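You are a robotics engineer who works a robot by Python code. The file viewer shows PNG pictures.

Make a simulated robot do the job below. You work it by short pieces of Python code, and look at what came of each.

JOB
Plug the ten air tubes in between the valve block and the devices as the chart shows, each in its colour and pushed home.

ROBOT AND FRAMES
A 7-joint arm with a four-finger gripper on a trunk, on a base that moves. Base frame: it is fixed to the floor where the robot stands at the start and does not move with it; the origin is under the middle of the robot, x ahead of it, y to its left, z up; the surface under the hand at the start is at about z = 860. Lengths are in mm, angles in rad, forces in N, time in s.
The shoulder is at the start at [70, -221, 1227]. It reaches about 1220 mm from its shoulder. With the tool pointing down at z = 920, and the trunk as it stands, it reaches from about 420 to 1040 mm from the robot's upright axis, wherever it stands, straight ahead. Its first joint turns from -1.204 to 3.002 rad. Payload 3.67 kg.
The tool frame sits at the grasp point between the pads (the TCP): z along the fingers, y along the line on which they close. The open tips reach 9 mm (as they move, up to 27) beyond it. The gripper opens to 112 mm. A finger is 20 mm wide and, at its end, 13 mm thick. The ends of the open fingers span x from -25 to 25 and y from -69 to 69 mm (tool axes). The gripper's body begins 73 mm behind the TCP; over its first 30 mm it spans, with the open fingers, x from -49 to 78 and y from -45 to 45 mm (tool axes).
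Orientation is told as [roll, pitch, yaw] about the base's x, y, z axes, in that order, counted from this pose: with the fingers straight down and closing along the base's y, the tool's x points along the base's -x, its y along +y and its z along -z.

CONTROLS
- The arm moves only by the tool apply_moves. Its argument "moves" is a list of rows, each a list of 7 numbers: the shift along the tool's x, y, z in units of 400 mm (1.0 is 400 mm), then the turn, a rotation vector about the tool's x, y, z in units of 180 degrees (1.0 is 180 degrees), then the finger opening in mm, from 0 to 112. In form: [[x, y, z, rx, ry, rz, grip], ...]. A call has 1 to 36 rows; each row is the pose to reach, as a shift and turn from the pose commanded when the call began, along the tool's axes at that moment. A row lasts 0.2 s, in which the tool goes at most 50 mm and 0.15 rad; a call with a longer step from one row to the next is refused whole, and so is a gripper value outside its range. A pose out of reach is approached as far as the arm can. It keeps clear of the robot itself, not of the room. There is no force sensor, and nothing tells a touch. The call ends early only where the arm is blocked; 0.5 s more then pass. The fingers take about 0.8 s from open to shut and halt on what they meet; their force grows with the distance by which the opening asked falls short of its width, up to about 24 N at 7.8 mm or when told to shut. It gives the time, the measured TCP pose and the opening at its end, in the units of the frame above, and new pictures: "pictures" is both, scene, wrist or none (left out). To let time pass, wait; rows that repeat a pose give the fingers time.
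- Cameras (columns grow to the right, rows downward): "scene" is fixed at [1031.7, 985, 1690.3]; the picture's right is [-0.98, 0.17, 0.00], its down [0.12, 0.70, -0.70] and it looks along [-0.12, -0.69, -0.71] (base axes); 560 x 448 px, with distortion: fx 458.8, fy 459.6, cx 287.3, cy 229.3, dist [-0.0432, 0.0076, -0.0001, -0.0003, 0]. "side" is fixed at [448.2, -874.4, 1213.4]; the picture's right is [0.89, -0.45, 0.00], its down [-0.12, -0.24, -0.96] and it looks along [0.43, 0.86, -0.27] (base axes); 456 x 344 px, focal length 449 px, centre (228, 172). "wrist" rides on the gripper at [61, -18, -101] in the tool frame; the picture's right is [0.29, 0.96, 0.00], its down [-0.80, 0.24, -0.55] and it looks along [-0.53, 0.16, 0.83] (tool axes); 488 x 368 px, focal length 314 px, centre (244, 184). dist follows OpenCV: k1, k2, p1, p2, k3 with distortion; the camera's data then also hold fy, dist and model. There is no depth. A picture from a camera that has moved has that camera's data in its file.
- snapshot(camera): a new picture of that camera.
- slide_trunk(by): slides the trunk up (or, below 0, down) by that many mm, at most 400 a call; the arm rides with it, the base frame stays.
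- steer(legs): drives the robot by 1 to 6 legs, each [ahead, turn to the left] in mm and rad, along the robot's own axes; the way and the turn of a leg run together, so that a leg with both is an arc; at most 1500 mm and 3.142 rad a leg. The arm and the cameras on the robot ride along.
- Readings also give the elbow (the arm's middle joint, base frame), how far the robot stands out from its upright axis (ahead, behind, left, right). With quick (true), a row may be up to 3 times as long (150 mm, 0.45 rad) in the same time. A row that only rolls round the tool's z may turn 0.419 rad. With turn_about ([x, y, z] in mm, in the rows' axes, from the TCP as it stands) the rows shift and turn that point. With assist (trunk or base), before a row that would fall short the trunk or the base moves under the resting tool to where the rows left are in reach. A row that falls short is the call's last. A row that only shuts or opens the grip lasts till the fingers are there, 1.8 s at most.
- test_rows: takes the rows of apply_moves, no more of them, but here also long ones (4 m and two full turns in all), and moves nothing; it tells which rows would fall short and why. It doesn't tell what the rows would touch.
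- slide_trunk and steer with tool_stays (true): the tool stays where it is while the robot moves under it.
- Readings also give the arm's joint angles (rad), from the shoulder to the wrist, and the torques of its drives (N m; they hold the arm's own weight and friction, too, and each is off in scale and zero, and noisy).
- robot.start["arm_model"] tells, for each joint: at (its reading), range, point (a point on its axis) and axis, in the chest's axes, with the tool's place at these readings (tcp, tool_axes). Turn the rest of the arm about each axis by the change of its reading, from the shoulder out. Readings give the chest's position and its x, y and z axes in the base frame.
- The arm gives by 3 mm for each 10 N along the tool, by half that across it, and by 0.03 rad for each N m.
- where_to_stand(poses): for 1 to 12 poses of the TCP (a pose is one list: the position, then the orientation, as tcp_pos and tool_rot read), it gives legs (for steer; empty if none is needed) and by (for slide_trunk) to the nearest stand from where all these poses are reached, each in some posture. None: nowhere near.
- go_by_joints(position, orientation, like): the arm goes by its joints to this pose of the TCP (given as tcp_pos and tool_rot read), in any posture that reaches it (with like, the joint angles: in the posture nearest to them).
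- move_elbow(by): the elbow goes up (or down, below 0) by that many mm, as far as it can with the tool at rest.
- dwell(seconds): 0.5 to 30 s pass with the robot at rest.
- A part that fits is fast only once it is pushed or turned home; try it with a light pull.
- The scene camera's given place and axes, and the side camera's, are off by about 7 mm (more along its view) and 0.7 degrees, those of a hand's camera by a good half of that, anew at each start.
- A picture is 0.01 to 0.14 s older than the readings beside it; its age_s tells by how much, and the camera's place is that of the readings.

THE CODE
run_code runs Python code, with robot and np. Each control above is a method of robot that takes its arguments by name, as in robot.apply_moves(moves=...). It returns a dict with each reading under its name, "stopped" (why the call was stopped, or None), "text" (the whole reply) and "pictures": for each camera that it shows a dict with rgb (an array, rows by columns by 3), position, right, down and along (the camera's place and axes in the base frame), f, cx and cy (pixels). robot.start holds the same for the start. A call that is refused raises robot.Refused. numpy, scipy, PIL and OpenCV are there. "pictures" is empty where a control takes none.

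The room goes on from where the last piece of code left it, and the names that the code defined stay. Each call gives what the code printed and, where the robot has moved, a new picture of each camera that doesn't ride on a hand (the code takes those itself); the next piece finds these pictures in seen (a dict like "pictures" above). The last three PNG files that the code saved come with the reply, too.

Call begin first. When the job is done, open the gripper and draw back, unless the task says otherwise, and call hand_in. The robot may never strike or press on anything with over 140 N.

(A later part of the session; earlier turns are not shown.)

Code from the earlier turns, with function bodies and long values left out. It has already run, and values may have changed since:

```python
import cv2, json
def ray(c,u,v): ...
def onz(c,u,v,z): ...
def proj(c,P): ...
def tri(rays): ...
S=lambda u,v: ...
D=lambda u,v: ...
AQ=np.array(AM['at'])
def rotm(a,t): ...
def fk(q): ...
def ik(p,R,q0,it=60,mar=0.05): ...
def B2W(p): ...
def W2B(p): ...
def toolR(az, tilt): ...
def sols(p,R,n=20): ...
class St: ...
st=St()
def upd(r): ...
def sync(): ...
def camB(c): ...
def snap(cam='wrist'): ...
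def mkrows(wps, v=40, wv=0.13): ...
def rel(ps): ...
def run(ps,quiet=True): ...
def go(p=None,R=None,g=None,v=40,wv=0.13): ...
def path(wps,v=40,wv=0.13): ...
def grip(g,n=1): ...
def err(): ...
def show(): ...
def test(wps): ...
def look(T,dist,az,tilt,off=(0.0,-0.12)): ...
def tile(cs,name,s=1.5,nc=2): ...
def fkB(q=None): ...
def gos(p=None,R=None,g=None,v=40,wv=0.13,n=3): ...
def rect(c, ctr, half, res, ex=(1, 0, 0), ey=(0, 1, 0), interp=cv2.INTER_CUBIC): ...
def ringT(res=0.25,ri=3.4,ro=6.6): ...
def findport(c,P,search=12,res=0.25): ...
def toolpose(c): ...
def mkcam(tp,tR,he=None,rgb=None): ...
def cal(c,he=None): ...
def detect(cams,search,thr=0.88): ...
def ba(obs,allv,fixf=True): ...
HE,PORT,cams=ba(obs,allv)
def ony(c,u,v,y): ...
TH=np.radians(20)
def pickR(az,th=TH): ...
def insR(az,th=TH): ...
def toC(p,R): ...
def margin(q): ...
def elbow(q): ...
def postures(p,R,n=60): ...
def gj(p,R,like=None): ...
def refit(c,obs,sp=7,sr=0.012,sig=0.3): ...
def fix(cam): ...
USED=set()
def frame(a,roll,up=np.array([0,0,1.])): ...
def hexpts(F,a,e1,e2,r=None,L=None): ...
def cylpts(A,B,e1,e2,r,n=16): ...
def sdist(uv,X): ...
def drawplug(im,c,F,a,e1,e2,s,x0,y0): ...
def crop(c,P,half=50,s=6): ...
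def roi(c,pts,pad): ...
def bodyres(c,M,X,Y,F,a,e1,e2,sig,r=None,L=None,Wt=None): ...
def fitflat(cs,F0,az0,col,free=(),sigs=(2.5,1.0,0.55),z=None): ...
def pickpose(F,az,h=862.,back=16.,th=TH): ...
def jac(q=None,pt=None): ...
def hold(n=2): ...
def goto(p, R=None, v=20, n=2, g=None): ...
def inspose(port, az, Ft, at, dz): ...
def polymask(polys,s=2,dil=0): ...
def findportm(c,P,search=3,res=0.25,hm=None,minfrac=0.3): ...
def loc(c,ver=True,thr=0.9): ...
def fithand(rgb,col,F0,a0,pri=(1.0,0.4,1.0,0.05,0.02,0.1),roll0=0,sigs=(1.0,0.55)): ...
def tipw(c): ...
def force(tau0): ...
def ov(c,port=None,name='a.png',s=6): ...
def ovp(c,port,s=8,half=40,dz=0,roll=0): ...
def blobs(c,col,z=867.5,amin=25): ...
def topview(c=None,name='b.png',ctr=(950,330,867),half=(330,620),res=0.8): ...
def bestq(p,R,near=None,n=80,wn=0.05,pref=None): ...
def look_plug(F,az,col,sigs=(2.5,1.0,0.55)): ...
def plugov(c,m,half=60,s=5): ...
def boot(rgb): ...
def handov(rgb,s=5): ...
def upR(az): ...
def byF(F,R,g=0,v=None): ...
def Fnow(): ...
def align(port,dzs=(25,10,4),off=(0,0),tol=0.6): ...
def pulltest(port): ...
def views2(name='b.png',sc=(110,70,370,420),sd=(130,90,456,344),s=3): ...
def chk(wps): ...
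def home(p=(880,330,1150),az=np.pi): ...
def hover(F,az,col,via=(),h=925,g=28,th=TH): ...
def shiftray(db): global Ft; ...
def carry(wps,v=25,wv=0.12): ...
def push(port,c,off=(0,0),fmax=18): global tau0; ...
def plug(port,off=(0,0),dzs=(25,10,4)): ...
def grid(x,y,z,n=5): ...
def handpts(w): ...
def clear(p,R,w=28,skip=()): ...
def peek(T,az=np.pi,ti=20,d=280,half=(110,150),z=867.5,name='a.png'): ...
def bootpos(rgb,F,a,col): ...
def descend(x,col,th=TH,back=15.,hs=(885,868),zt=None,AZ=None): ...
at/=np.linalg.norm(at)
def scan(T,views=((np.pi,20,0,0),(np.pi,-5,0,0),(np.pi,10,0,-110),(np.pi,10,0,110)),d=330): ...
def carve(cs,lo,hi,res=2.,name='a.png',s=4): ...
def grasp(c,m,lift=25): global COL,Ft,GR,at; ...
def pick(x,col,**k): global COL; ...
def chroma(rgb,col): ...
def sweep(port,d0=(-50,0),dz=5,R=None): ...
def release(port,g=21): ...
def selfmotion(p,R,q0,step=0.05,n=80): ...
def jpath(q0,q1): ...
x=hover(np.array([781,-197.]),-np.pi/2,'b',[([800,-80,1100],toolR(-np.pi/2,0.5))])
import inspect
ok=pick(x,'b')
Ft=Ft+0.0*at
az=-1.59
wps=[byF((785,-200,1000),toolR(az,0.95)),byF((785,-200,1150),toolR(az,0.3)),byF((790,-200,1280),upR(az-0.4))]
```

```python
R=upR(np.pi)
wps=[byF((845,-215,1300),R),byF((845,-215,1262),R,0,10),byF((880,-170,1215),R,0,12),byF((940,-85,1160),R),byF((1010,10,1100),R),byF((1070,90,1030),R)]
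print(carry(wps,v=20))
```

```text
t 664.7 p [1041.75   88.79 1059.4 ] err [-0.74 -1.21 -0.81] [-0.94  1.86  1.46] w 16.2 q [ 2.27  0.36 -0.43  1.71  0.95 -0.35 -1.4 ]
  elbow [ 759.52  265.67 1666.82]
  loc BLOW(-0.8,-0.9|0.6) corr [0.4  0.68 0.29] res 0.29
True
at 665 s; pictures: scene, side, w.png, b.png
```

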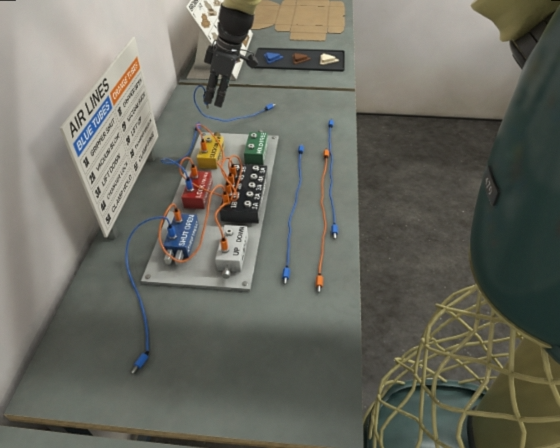

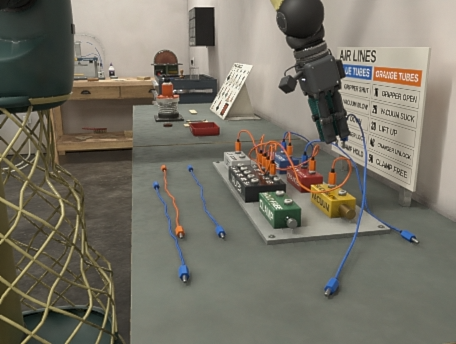

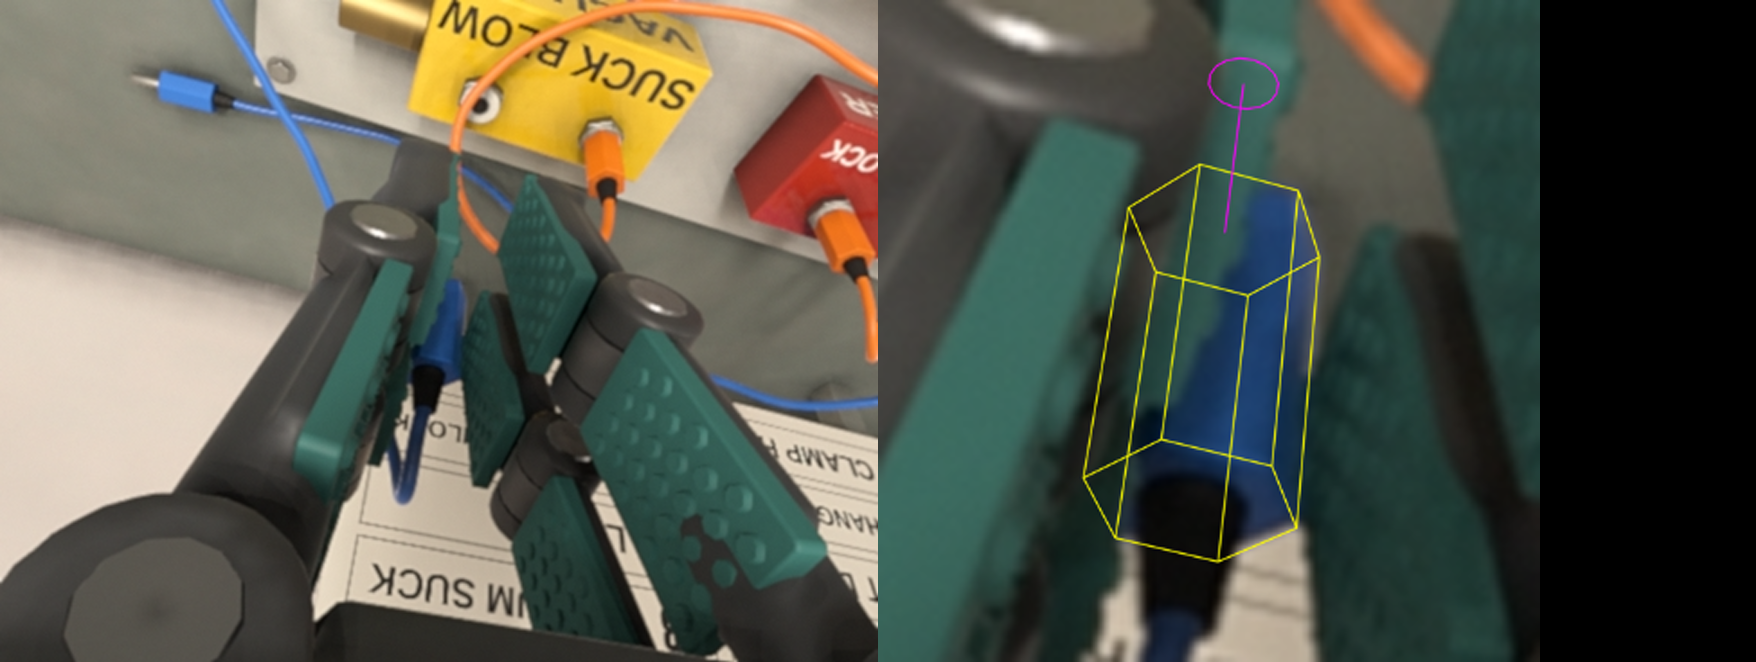

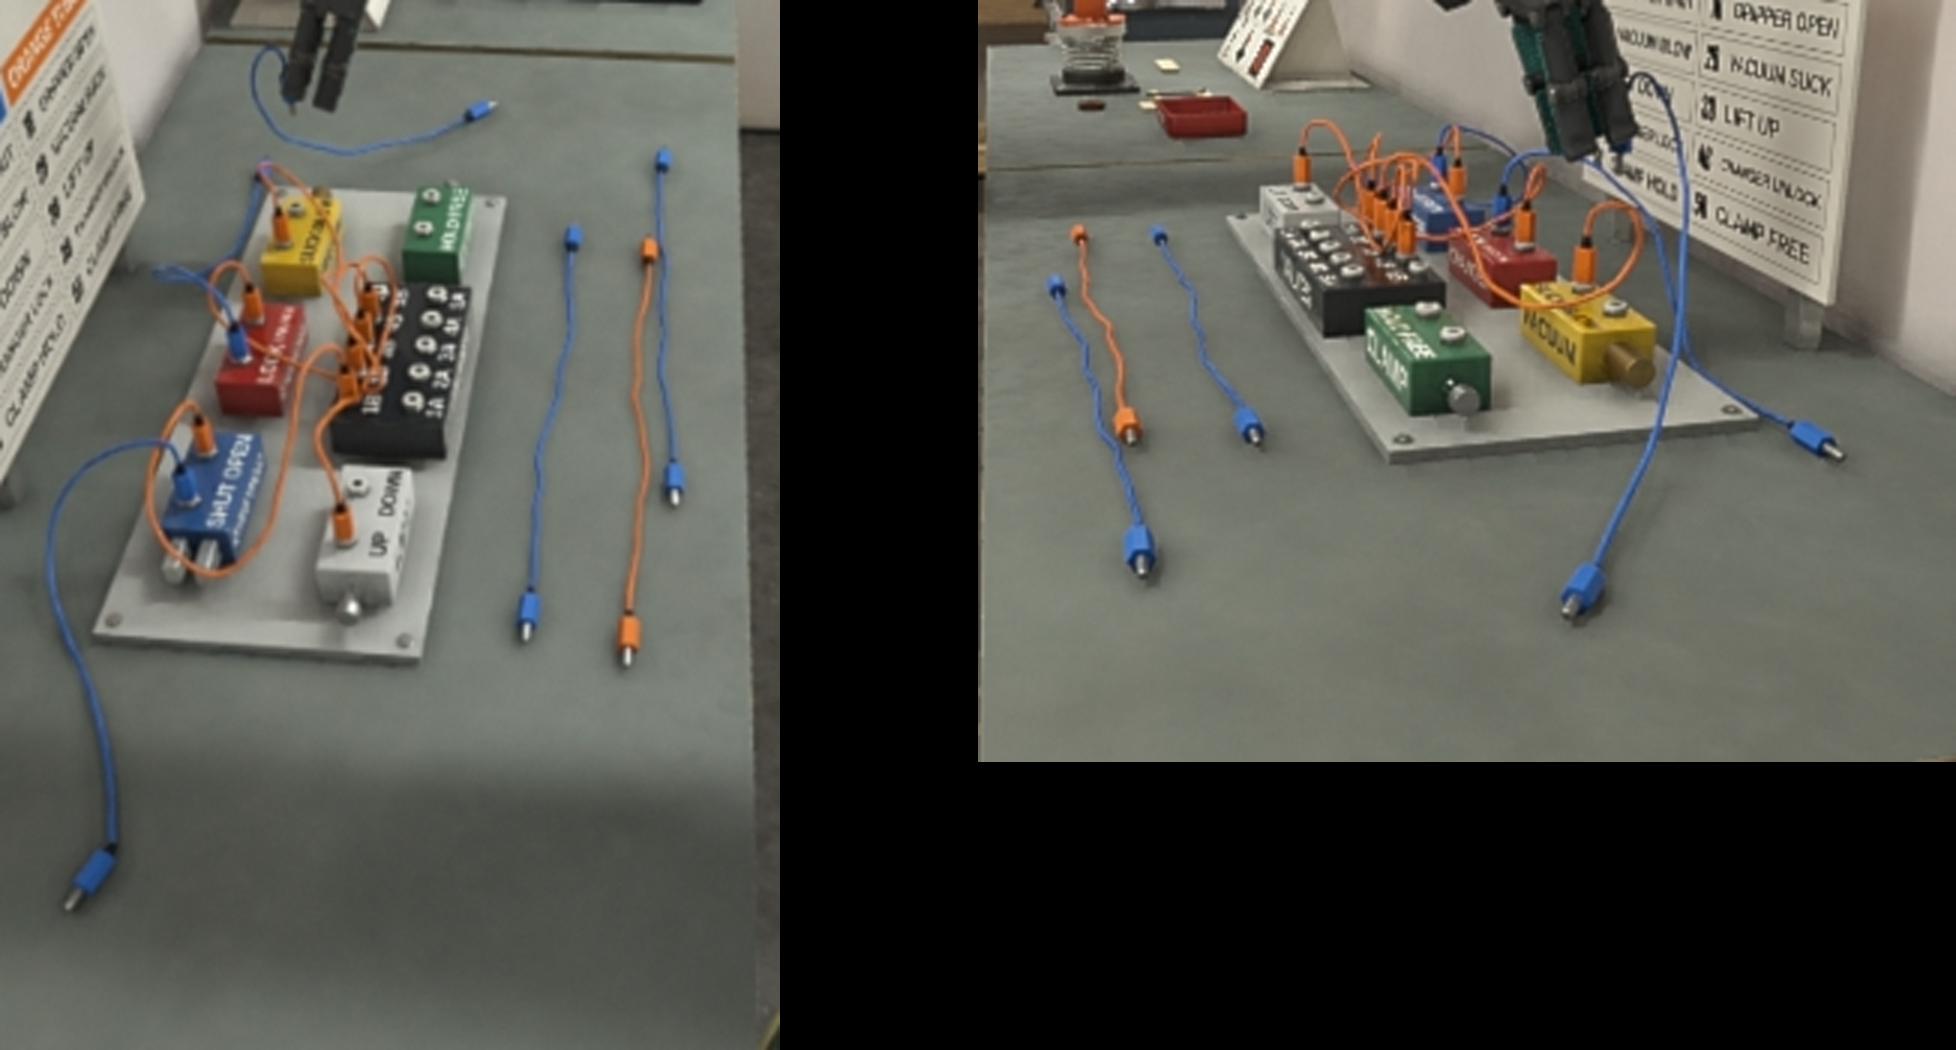

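```python
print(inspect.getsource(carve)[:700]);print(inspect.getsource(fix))
c,o=loc(snap());cS=fix('scene');cD=fix('side')
def omask(c,col='o'):
    f=c['rgb'].astype(np.float32)+1;r,g,b=f[...,0],f[...,1],f[...,2]
    M=((r>1.4*g)&(r<3.3*g)&(g>1.1*b)) if col=='o' else ((b>1.5*r)&(b>1.25*g))
    return cv2.dilate(M.astype(np.uint8),np.ones((2,2),np.uint8))
def tri3(cs,lo,hi,col='o',res=2):
    G=np.stack(np.meshgrid(*[np.arange(a,b,res) for a,b in zip(lo,hi)],indexing='ij'),-1).reshape(-1,3).astype(float)
    ok=np.ones(len(G),bool)
    for c in cs:
        M=omask(c,col);uv=np.floor(proj(c,G)).astype(int);H,W=M.shape;ins=(uv[:,0]>=0)&(uv[:,0]<W)&(uv[:,1]>=0)&(uv[:,1]<H)
        ok&=ins&(M[np.clip(uv[:,1],0,H-1),np.clip(uv[:,0],0,W-1)]>0)
    return G[ok]
def thin(P,d=12):
    done=[]
    for q in P:
        if all(np.linalg.norm(q-d_)>d for d_ in done): done.append(q)
    return np.array([P[np.linalg.norm(P-q,axis=1)<d*0.6].mean(0) for q in done]).round()
P=tri3([c,cD],(1000,40,912),(1140,140,1030));print(thin(P))
P=tri3([c,cD,cS],(1000,40,912),(1140,140,1030));print(thin(P))
```

```text
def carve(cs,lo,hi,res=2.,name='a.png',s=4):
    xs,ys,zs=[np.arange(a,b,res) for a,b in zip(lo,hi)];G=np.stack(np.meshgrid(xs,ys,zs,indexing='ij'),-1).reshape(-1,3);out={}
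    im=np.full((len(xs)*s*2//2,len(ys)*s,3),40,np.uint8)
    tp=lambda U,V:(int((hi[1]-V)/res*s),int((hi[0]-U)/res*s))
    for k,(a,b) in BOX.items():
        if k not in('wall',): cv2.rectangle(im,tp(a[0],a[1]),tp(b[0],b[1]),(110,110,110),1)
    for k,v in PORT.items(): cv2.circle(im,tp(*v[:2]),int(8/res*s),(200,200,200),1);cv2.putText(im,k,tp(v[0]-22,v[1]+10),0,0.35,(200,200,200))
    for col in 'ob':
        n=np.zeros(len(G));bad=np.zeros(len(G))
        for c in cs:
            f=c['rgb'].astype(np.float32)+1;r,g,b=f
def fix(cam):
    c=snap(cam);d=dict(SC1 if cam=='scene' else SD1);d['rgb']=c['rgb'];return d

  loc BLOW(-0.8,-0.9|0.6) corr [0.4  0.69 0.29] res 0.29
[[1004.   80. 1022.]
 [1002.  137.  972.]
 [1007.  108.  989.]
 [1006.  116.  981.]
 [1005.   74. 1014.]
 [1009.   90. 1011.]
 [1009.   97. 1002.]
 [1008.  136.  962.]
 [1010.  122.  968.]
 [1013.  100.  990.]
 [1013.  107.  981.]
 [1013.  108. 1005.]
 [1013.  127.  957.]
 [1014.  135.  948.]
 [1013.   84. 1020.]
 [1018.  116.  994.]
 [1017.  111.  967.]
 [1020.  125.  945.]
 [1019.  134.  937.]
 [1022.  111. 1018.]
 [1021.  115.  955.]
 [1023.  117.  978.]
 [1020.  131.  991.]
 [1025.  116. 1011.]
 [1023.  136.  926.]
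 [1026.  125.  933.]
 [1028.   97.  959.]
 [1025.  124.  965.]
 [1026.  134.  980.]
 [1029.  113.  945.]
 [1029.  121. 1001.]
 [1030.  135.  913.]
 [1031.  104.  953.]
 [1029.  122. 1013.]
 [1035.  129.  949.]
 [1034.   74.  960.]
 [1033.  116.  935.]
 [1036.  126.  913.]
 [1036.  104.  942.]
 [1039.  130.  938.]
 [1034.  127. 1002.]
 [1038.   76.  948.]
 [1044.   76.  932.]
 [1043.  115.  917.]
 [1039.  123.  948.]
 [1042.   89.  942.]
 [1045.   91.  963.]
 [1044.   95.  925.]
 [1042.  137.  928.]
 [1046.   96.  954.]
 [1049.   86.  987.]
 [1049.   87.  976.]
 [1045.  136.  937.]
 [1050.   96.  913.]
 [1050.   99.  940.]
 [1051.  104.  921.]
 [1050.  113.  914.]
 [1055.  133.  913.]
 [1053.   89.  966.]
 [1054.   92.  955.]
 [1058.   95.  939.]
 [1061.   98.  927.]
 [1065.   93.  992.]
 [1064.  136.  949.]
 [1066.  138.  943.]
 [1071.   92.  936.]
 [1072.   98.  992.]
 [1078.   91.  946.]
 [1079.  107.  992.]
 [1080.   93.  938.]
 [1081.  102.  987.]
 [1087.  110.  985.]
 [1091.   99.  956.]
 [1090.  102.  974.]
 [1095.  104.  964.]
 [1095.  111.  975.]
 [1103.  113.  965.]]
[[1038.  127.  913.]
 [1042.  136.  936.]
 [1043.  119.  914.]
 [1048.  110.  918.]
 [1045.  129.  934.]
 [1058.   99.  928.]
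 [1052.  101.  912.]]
at 665 s; pictures: none, as the robot has not moved
```

```python
go(*byF((1075,55,1010),R)[:2],v=15)
sweep('BLOW',d0=(-4,-44),dz=3)
```

```text
swept [-1.05  0.51  3.09] force [-0.63 -0.48  1.08] boot [26.2 36.3] [26.6 36.5]
at 672 s; pictures: scene, side, w.png, b.png
```

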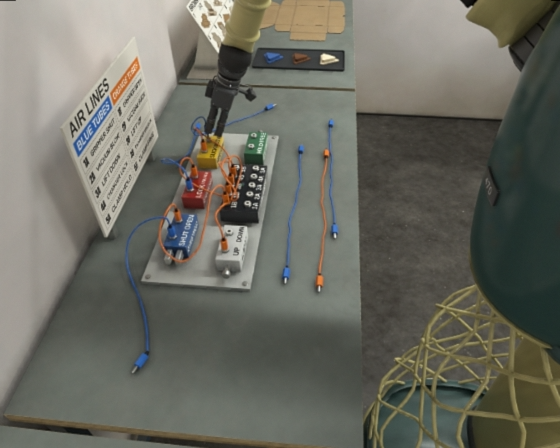

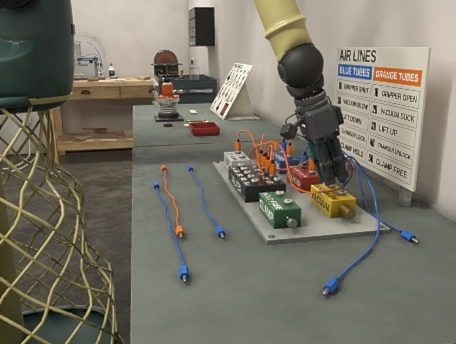

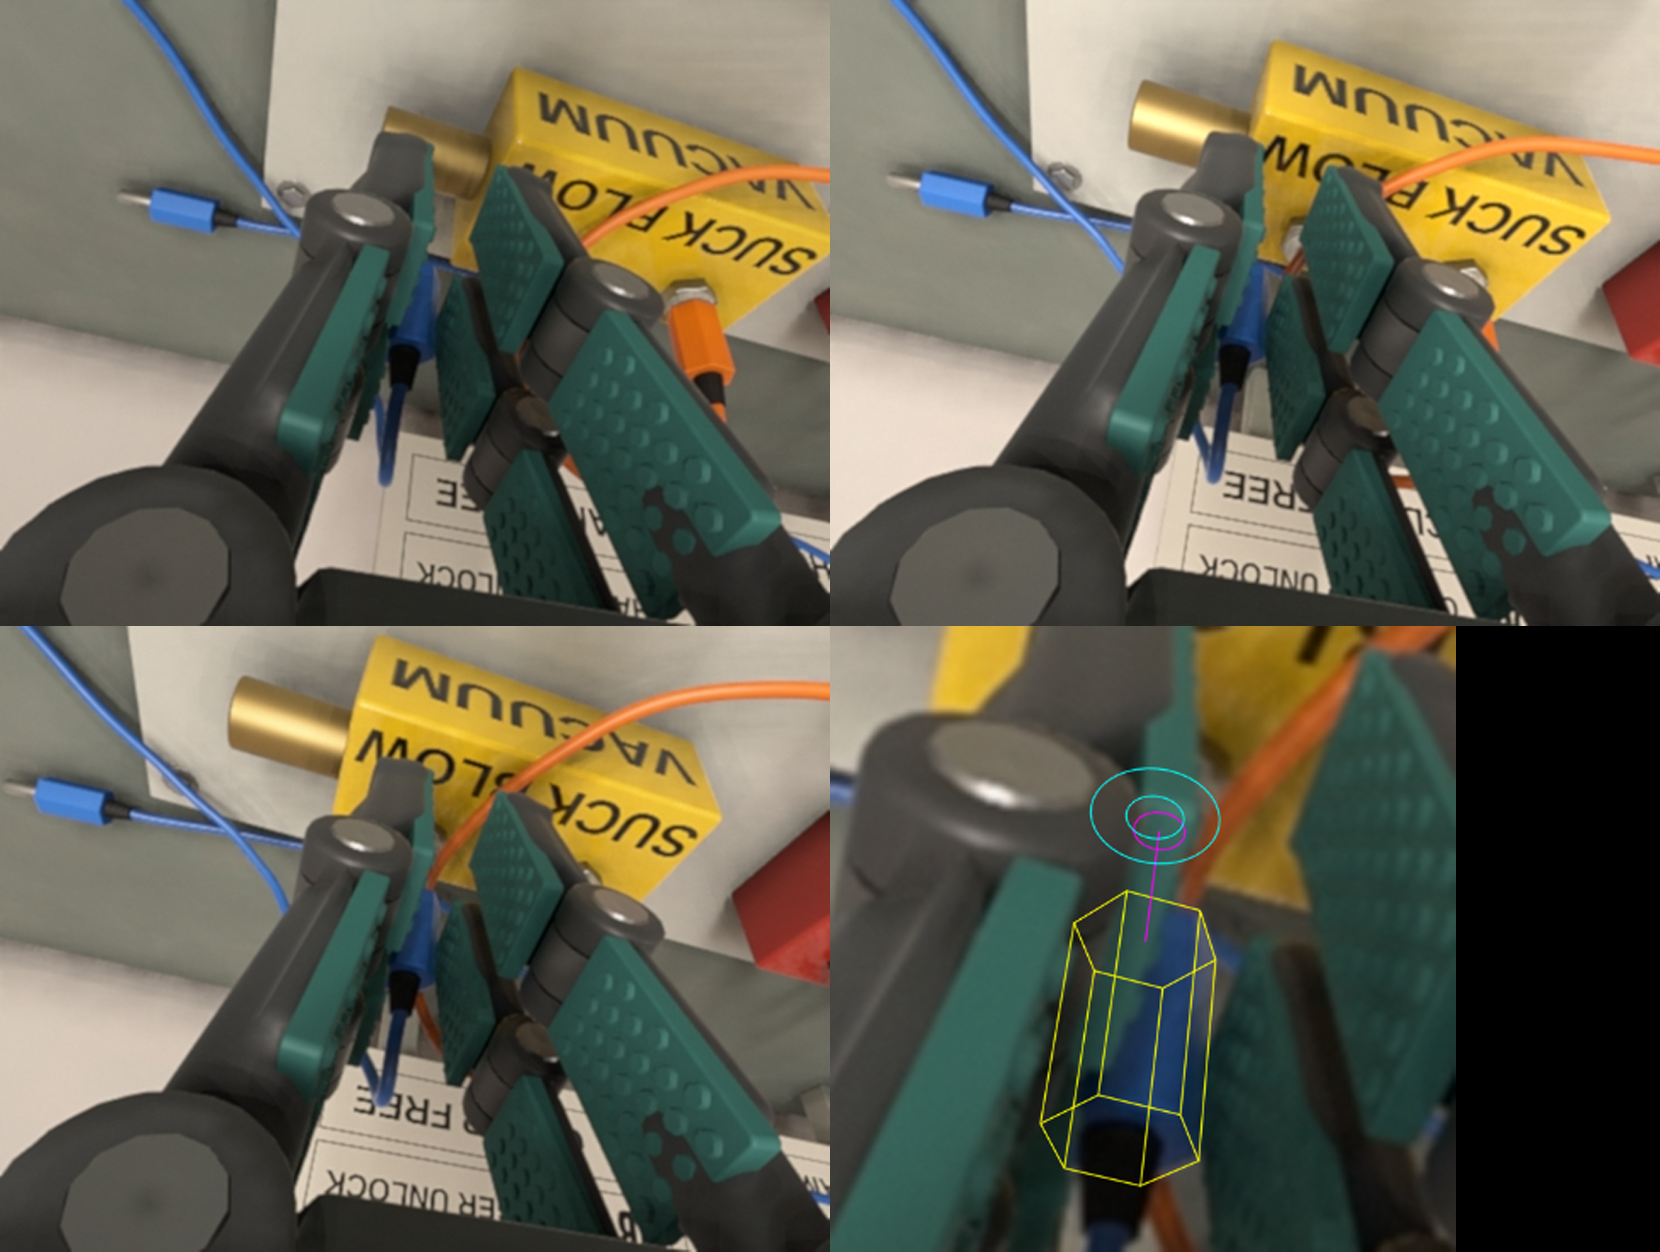

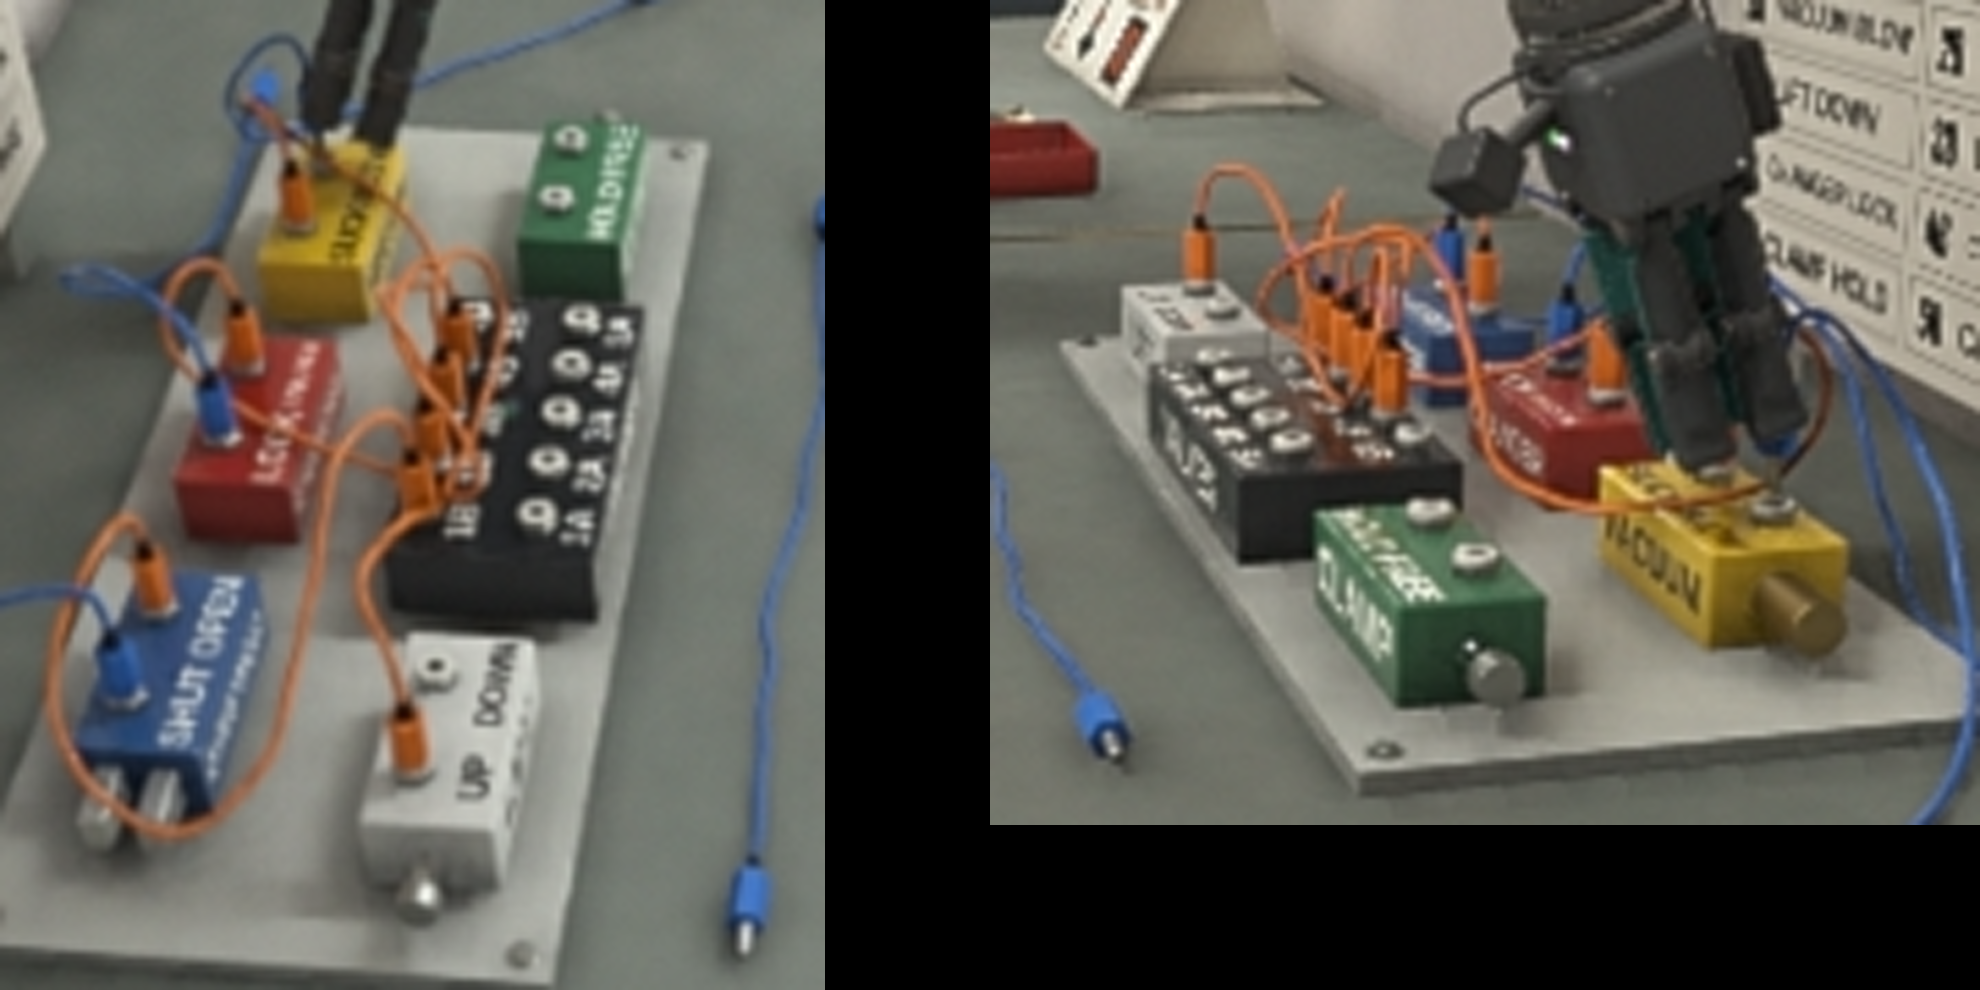

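```python
def tipto(port,d,v=8,n=1):
    c,o=loc(snap(),False);gos(st.P+PORT[port]+np.array(d,float)-tipw(c),v=v,n=n);c,o=loc(snap(),False);return c
tipto('BLOW',(0,-42,4));tipto('BLOW',(34,-42,-6))
c1=tipto('BLOW',(34,-15,-7),5);c2=tipto('BLOW',(34,6,-7),5);c3=tipto('BLOW',(25,6,2),4);c4=tipto('BLOW',(10,5,3),4)
tile([c1,c2,c3,c4],'w.png',1.7,2);views2(sc=(150,90,300,230),sd=(260,110,400,240),s=6.5)
```

```text
at 680 s; pictures: scene, side, w.png, b.png
```

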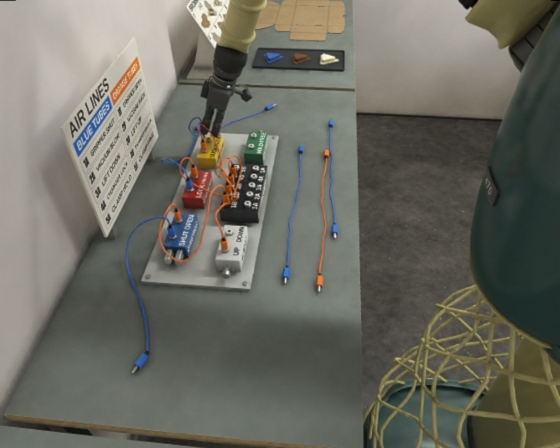

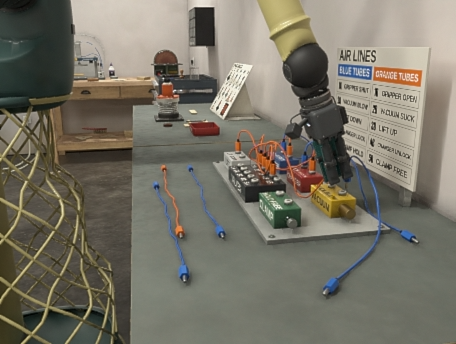

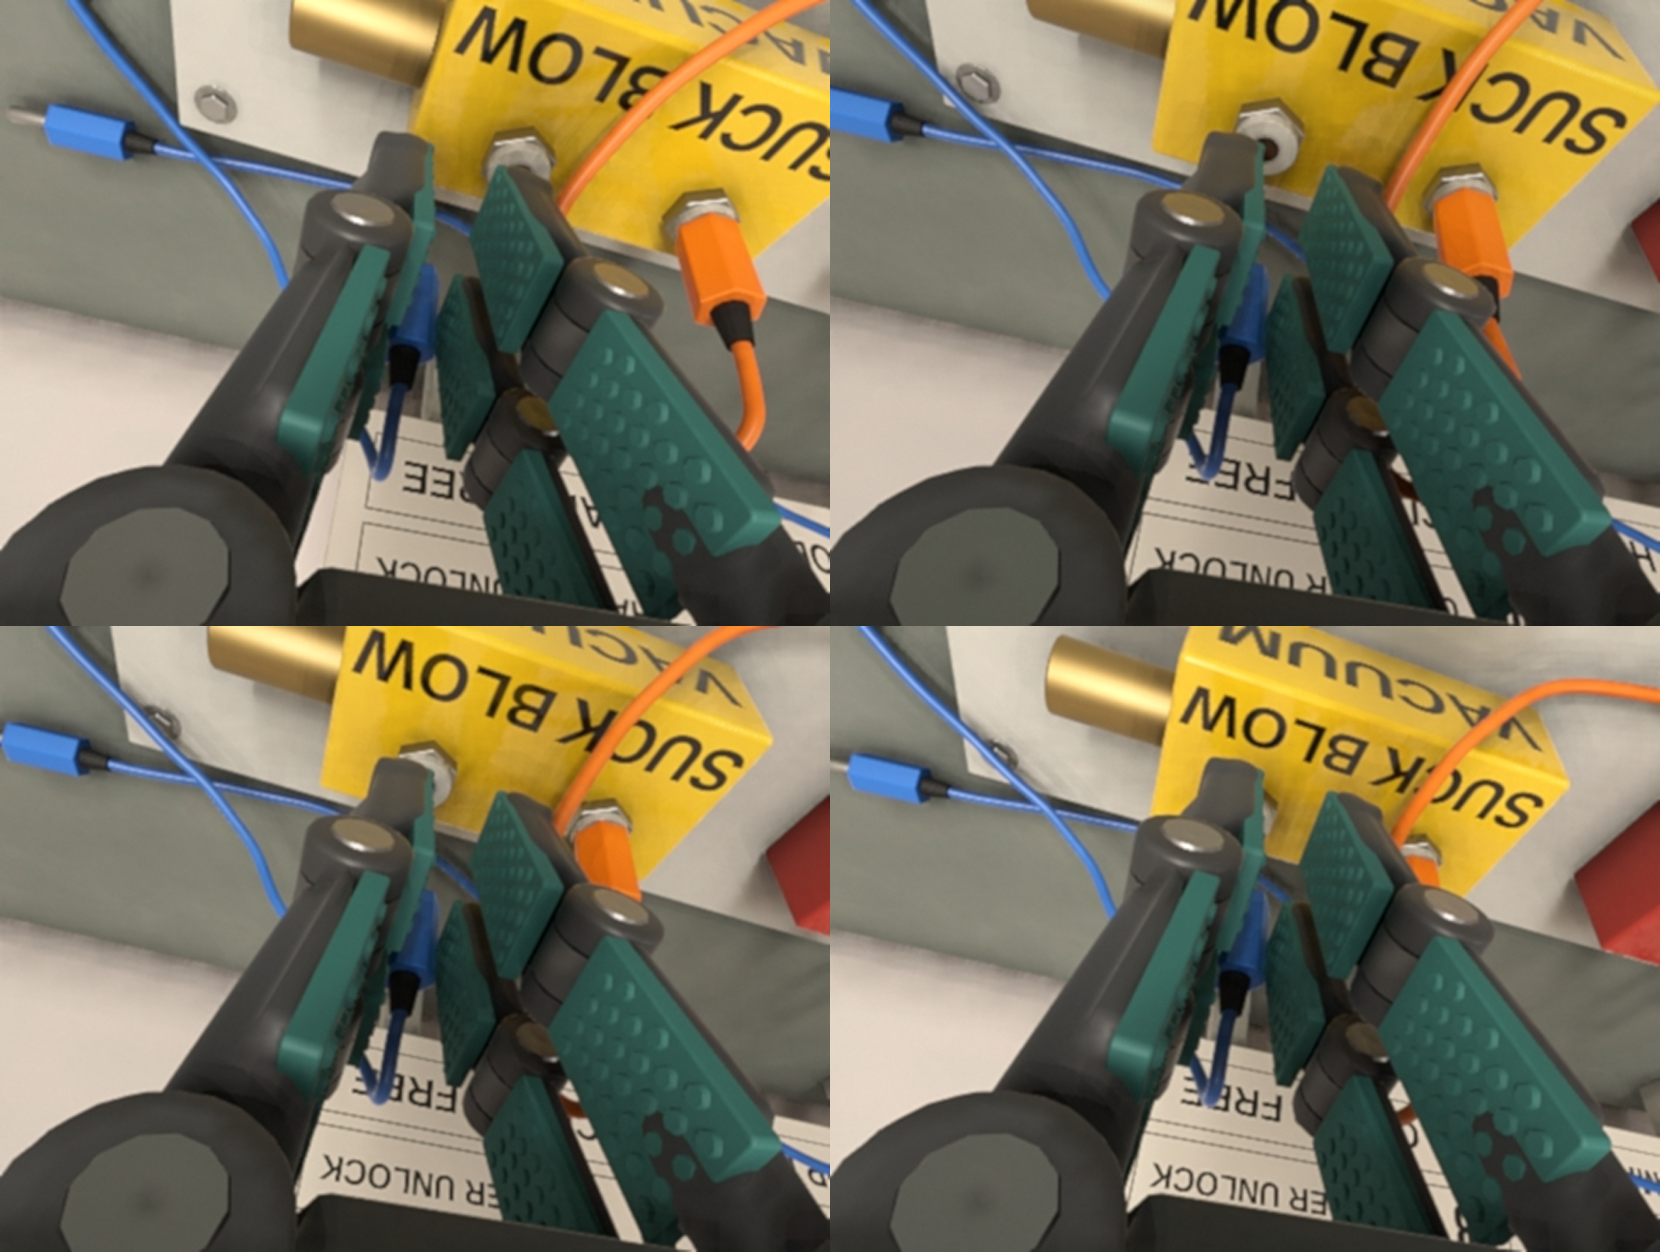

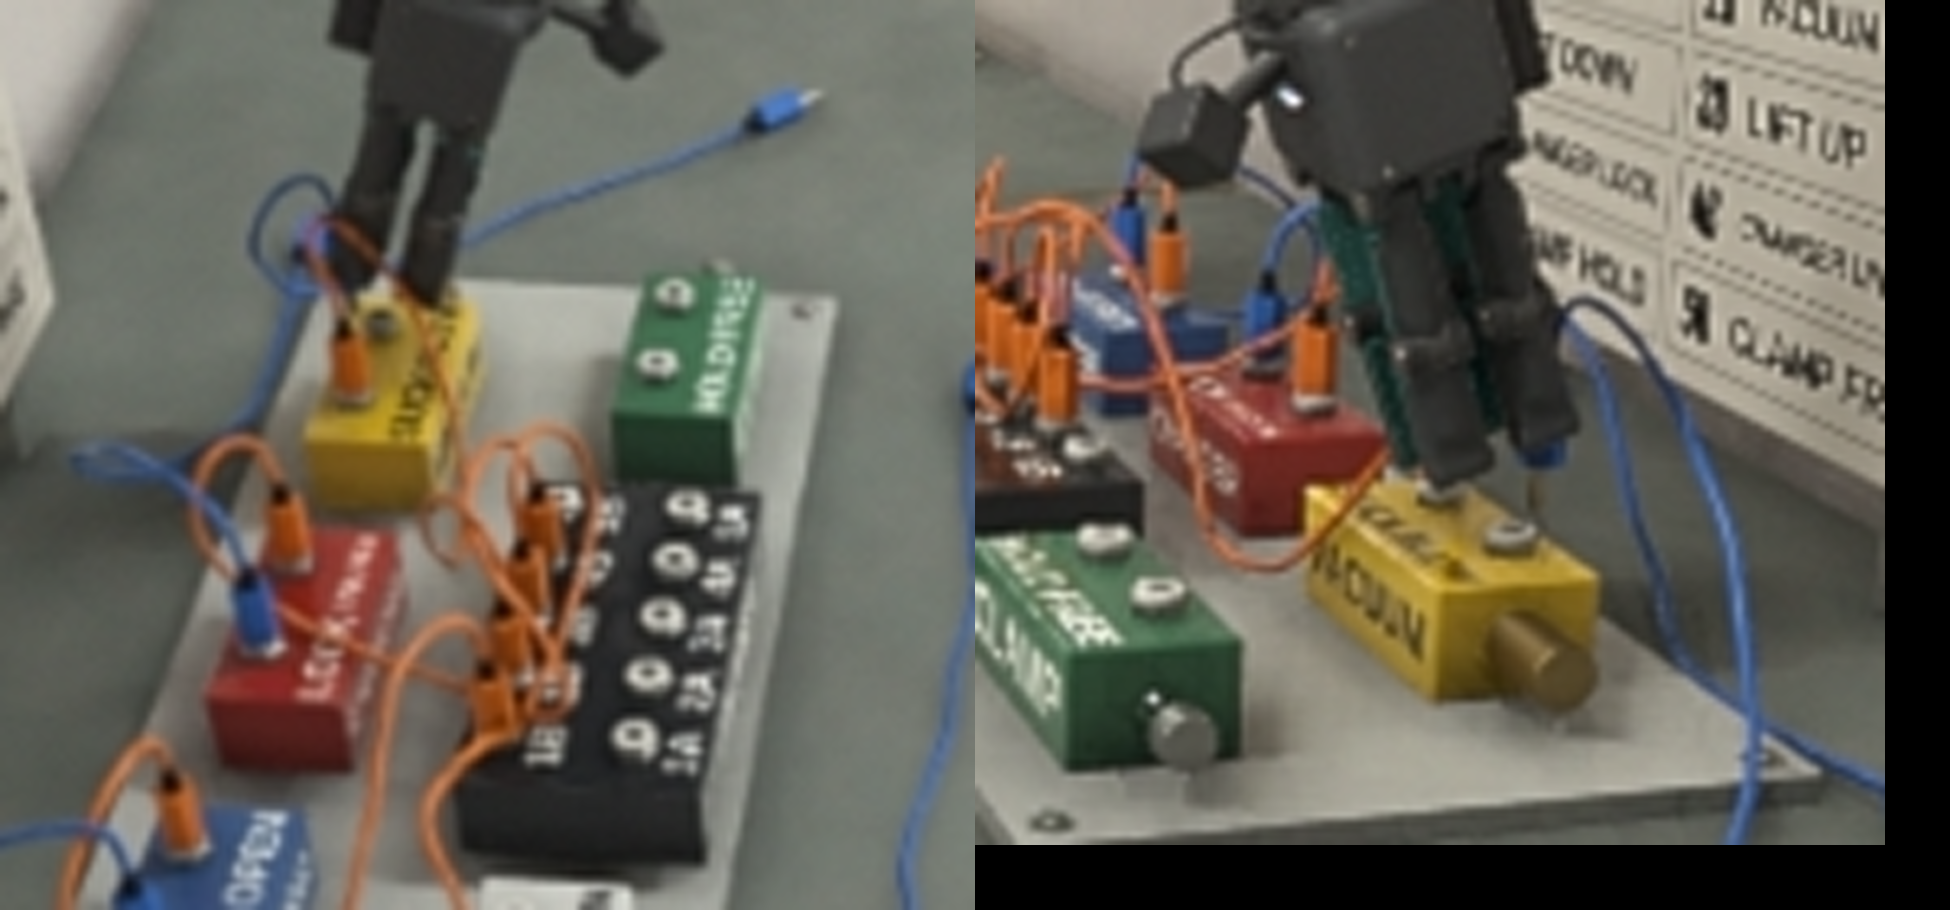

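```python
ok=plug('BLOW',dzs=(3.5,));print(ok)
if ok: go(st.P+[-20,0,40],v=15);go(st.P+[-10,0,80],v=25)
views2()
```

```text
aligned [ 0.04 -0.09  2.89] ports seen 0 axis [-0. -0. -1.]
  push 0.7:0 -0.6:-0 -2.7:1 -3.8:1 -5.8:3 -6.6:5 -9.6:3 -10.7:4 -11.3:8 -12.5:9 -15.2:9 -16.2:11 -16.8:11 -17.2:14 end [ -0.68  -0.11 -17.16] [-1.22 -1.34 13.56]
  pull -16.9:8 -16.6:3 -16.6:2 -16.9:-1 -16.9:-4 -16.5:-6 end [ -1.3   -0.33 -16.45] HOLDS
True
at 699 s; pictures: scene, side, a.png, b.png
```

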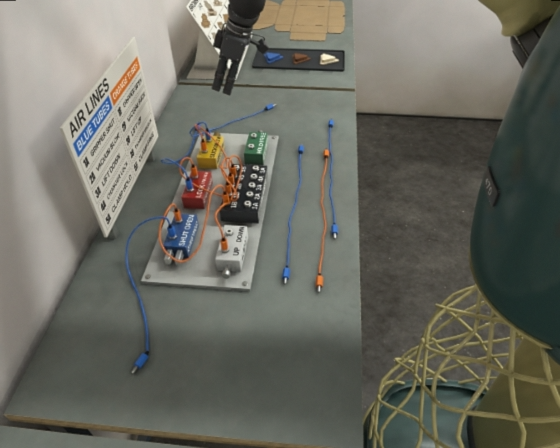

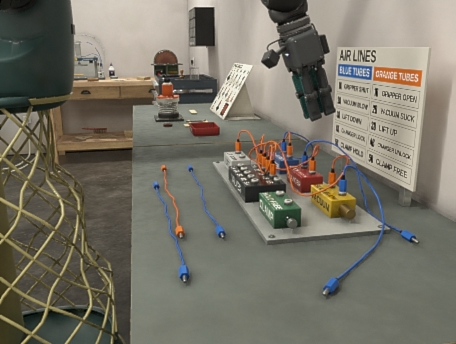

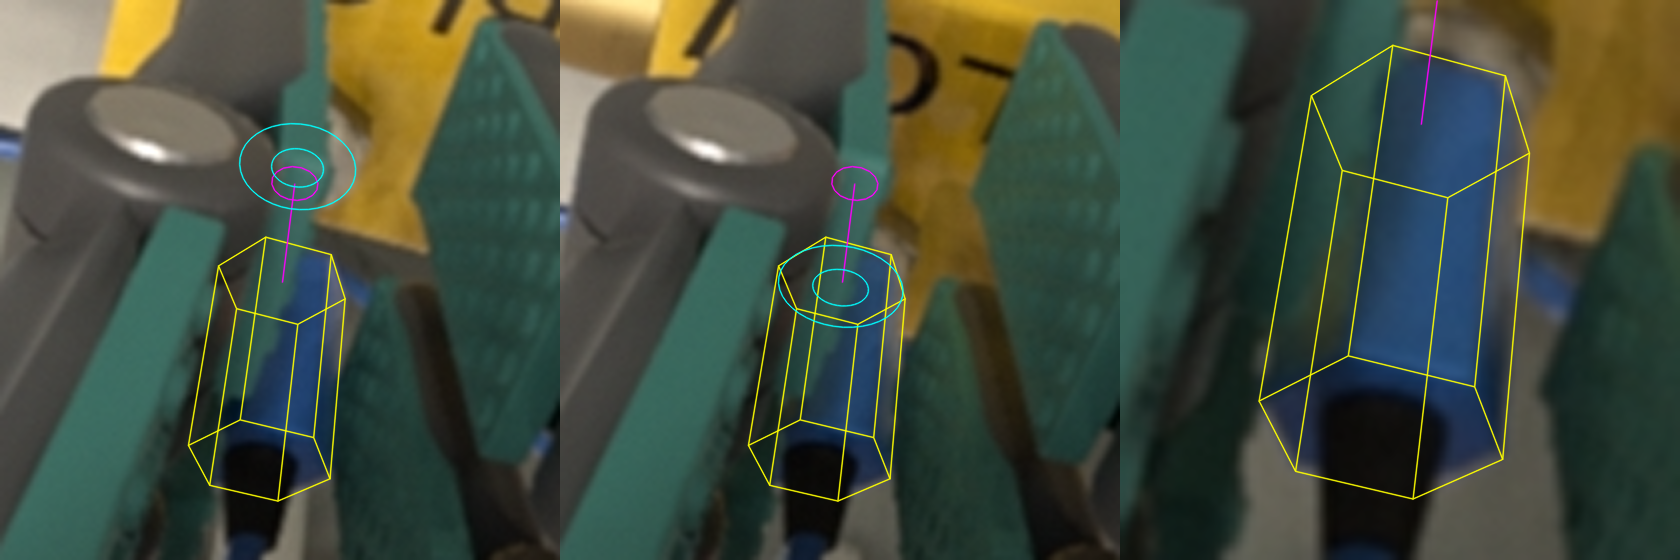

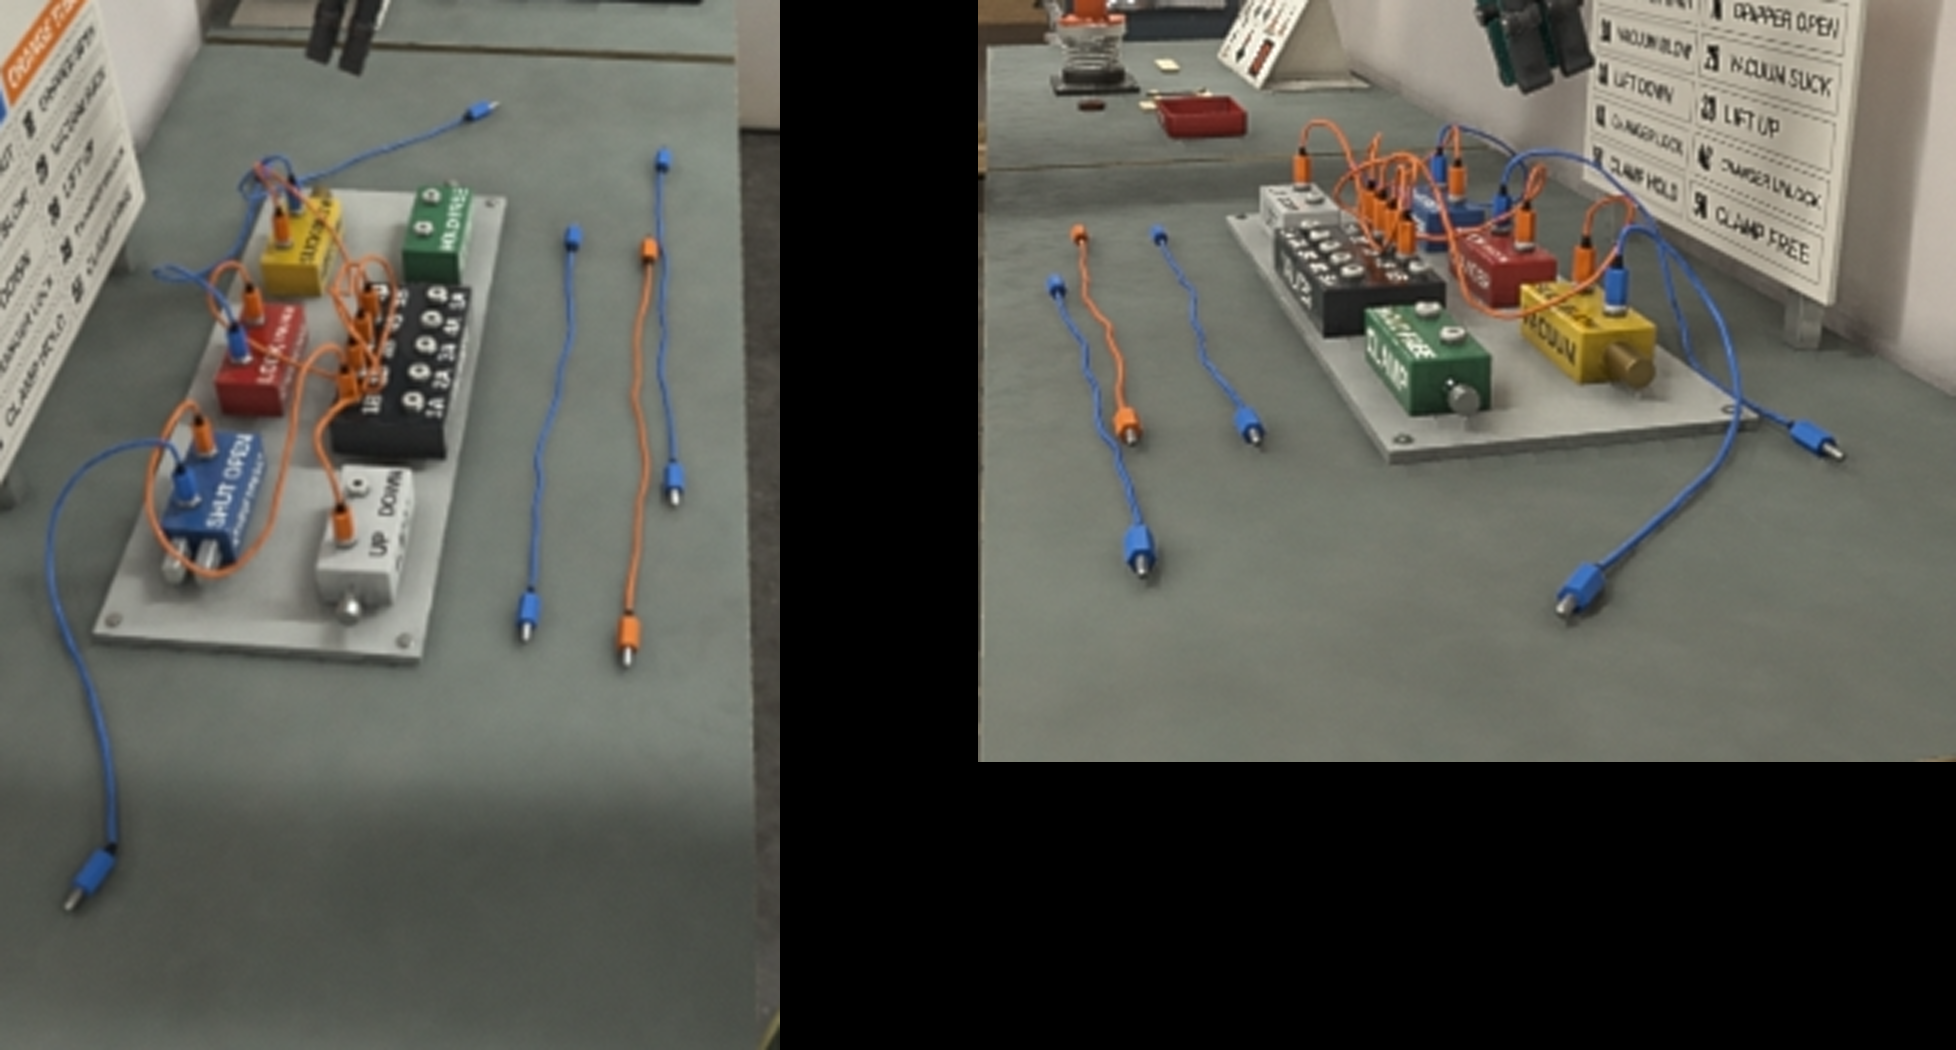

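```python
go(st.P+[-60,40,40],g=30,v=30);home((880,330,1150));show();print(elbow(st.q))
az=np.pi/2
x=hover((731,572),az,'o',via=[((830,450,1100),toolR(2.2,0.45)),((760,530,1000),toolR(az,1.0))],g=30)
views2()
```

```text
t 702.7 p [ 879.32  330.32 1150.3 ] err [-0.68  0.32  0.3 ] [-1.   3.   2.8] w 30.0 q [ 2.6   0.16 -0.2   2.19 -0.09 -0.4  -0.17]
[ 663.91  371.49 1799.83]
t 707.8 p [731.92 541.53 956.9 ] err [ 0.92 -1.    0.03] [-5.72 -3.47 -1.79] w 30.0 q [ 1.8   0.94  0.33  2.21  0.79 -0.53  0.06]
  elbow [ 686.03   48.29 1418.12]
  hover fit [732.23 574.64   1.58] e 0.08
at 708 s; pictures: scene, side, w.png, b.png
```

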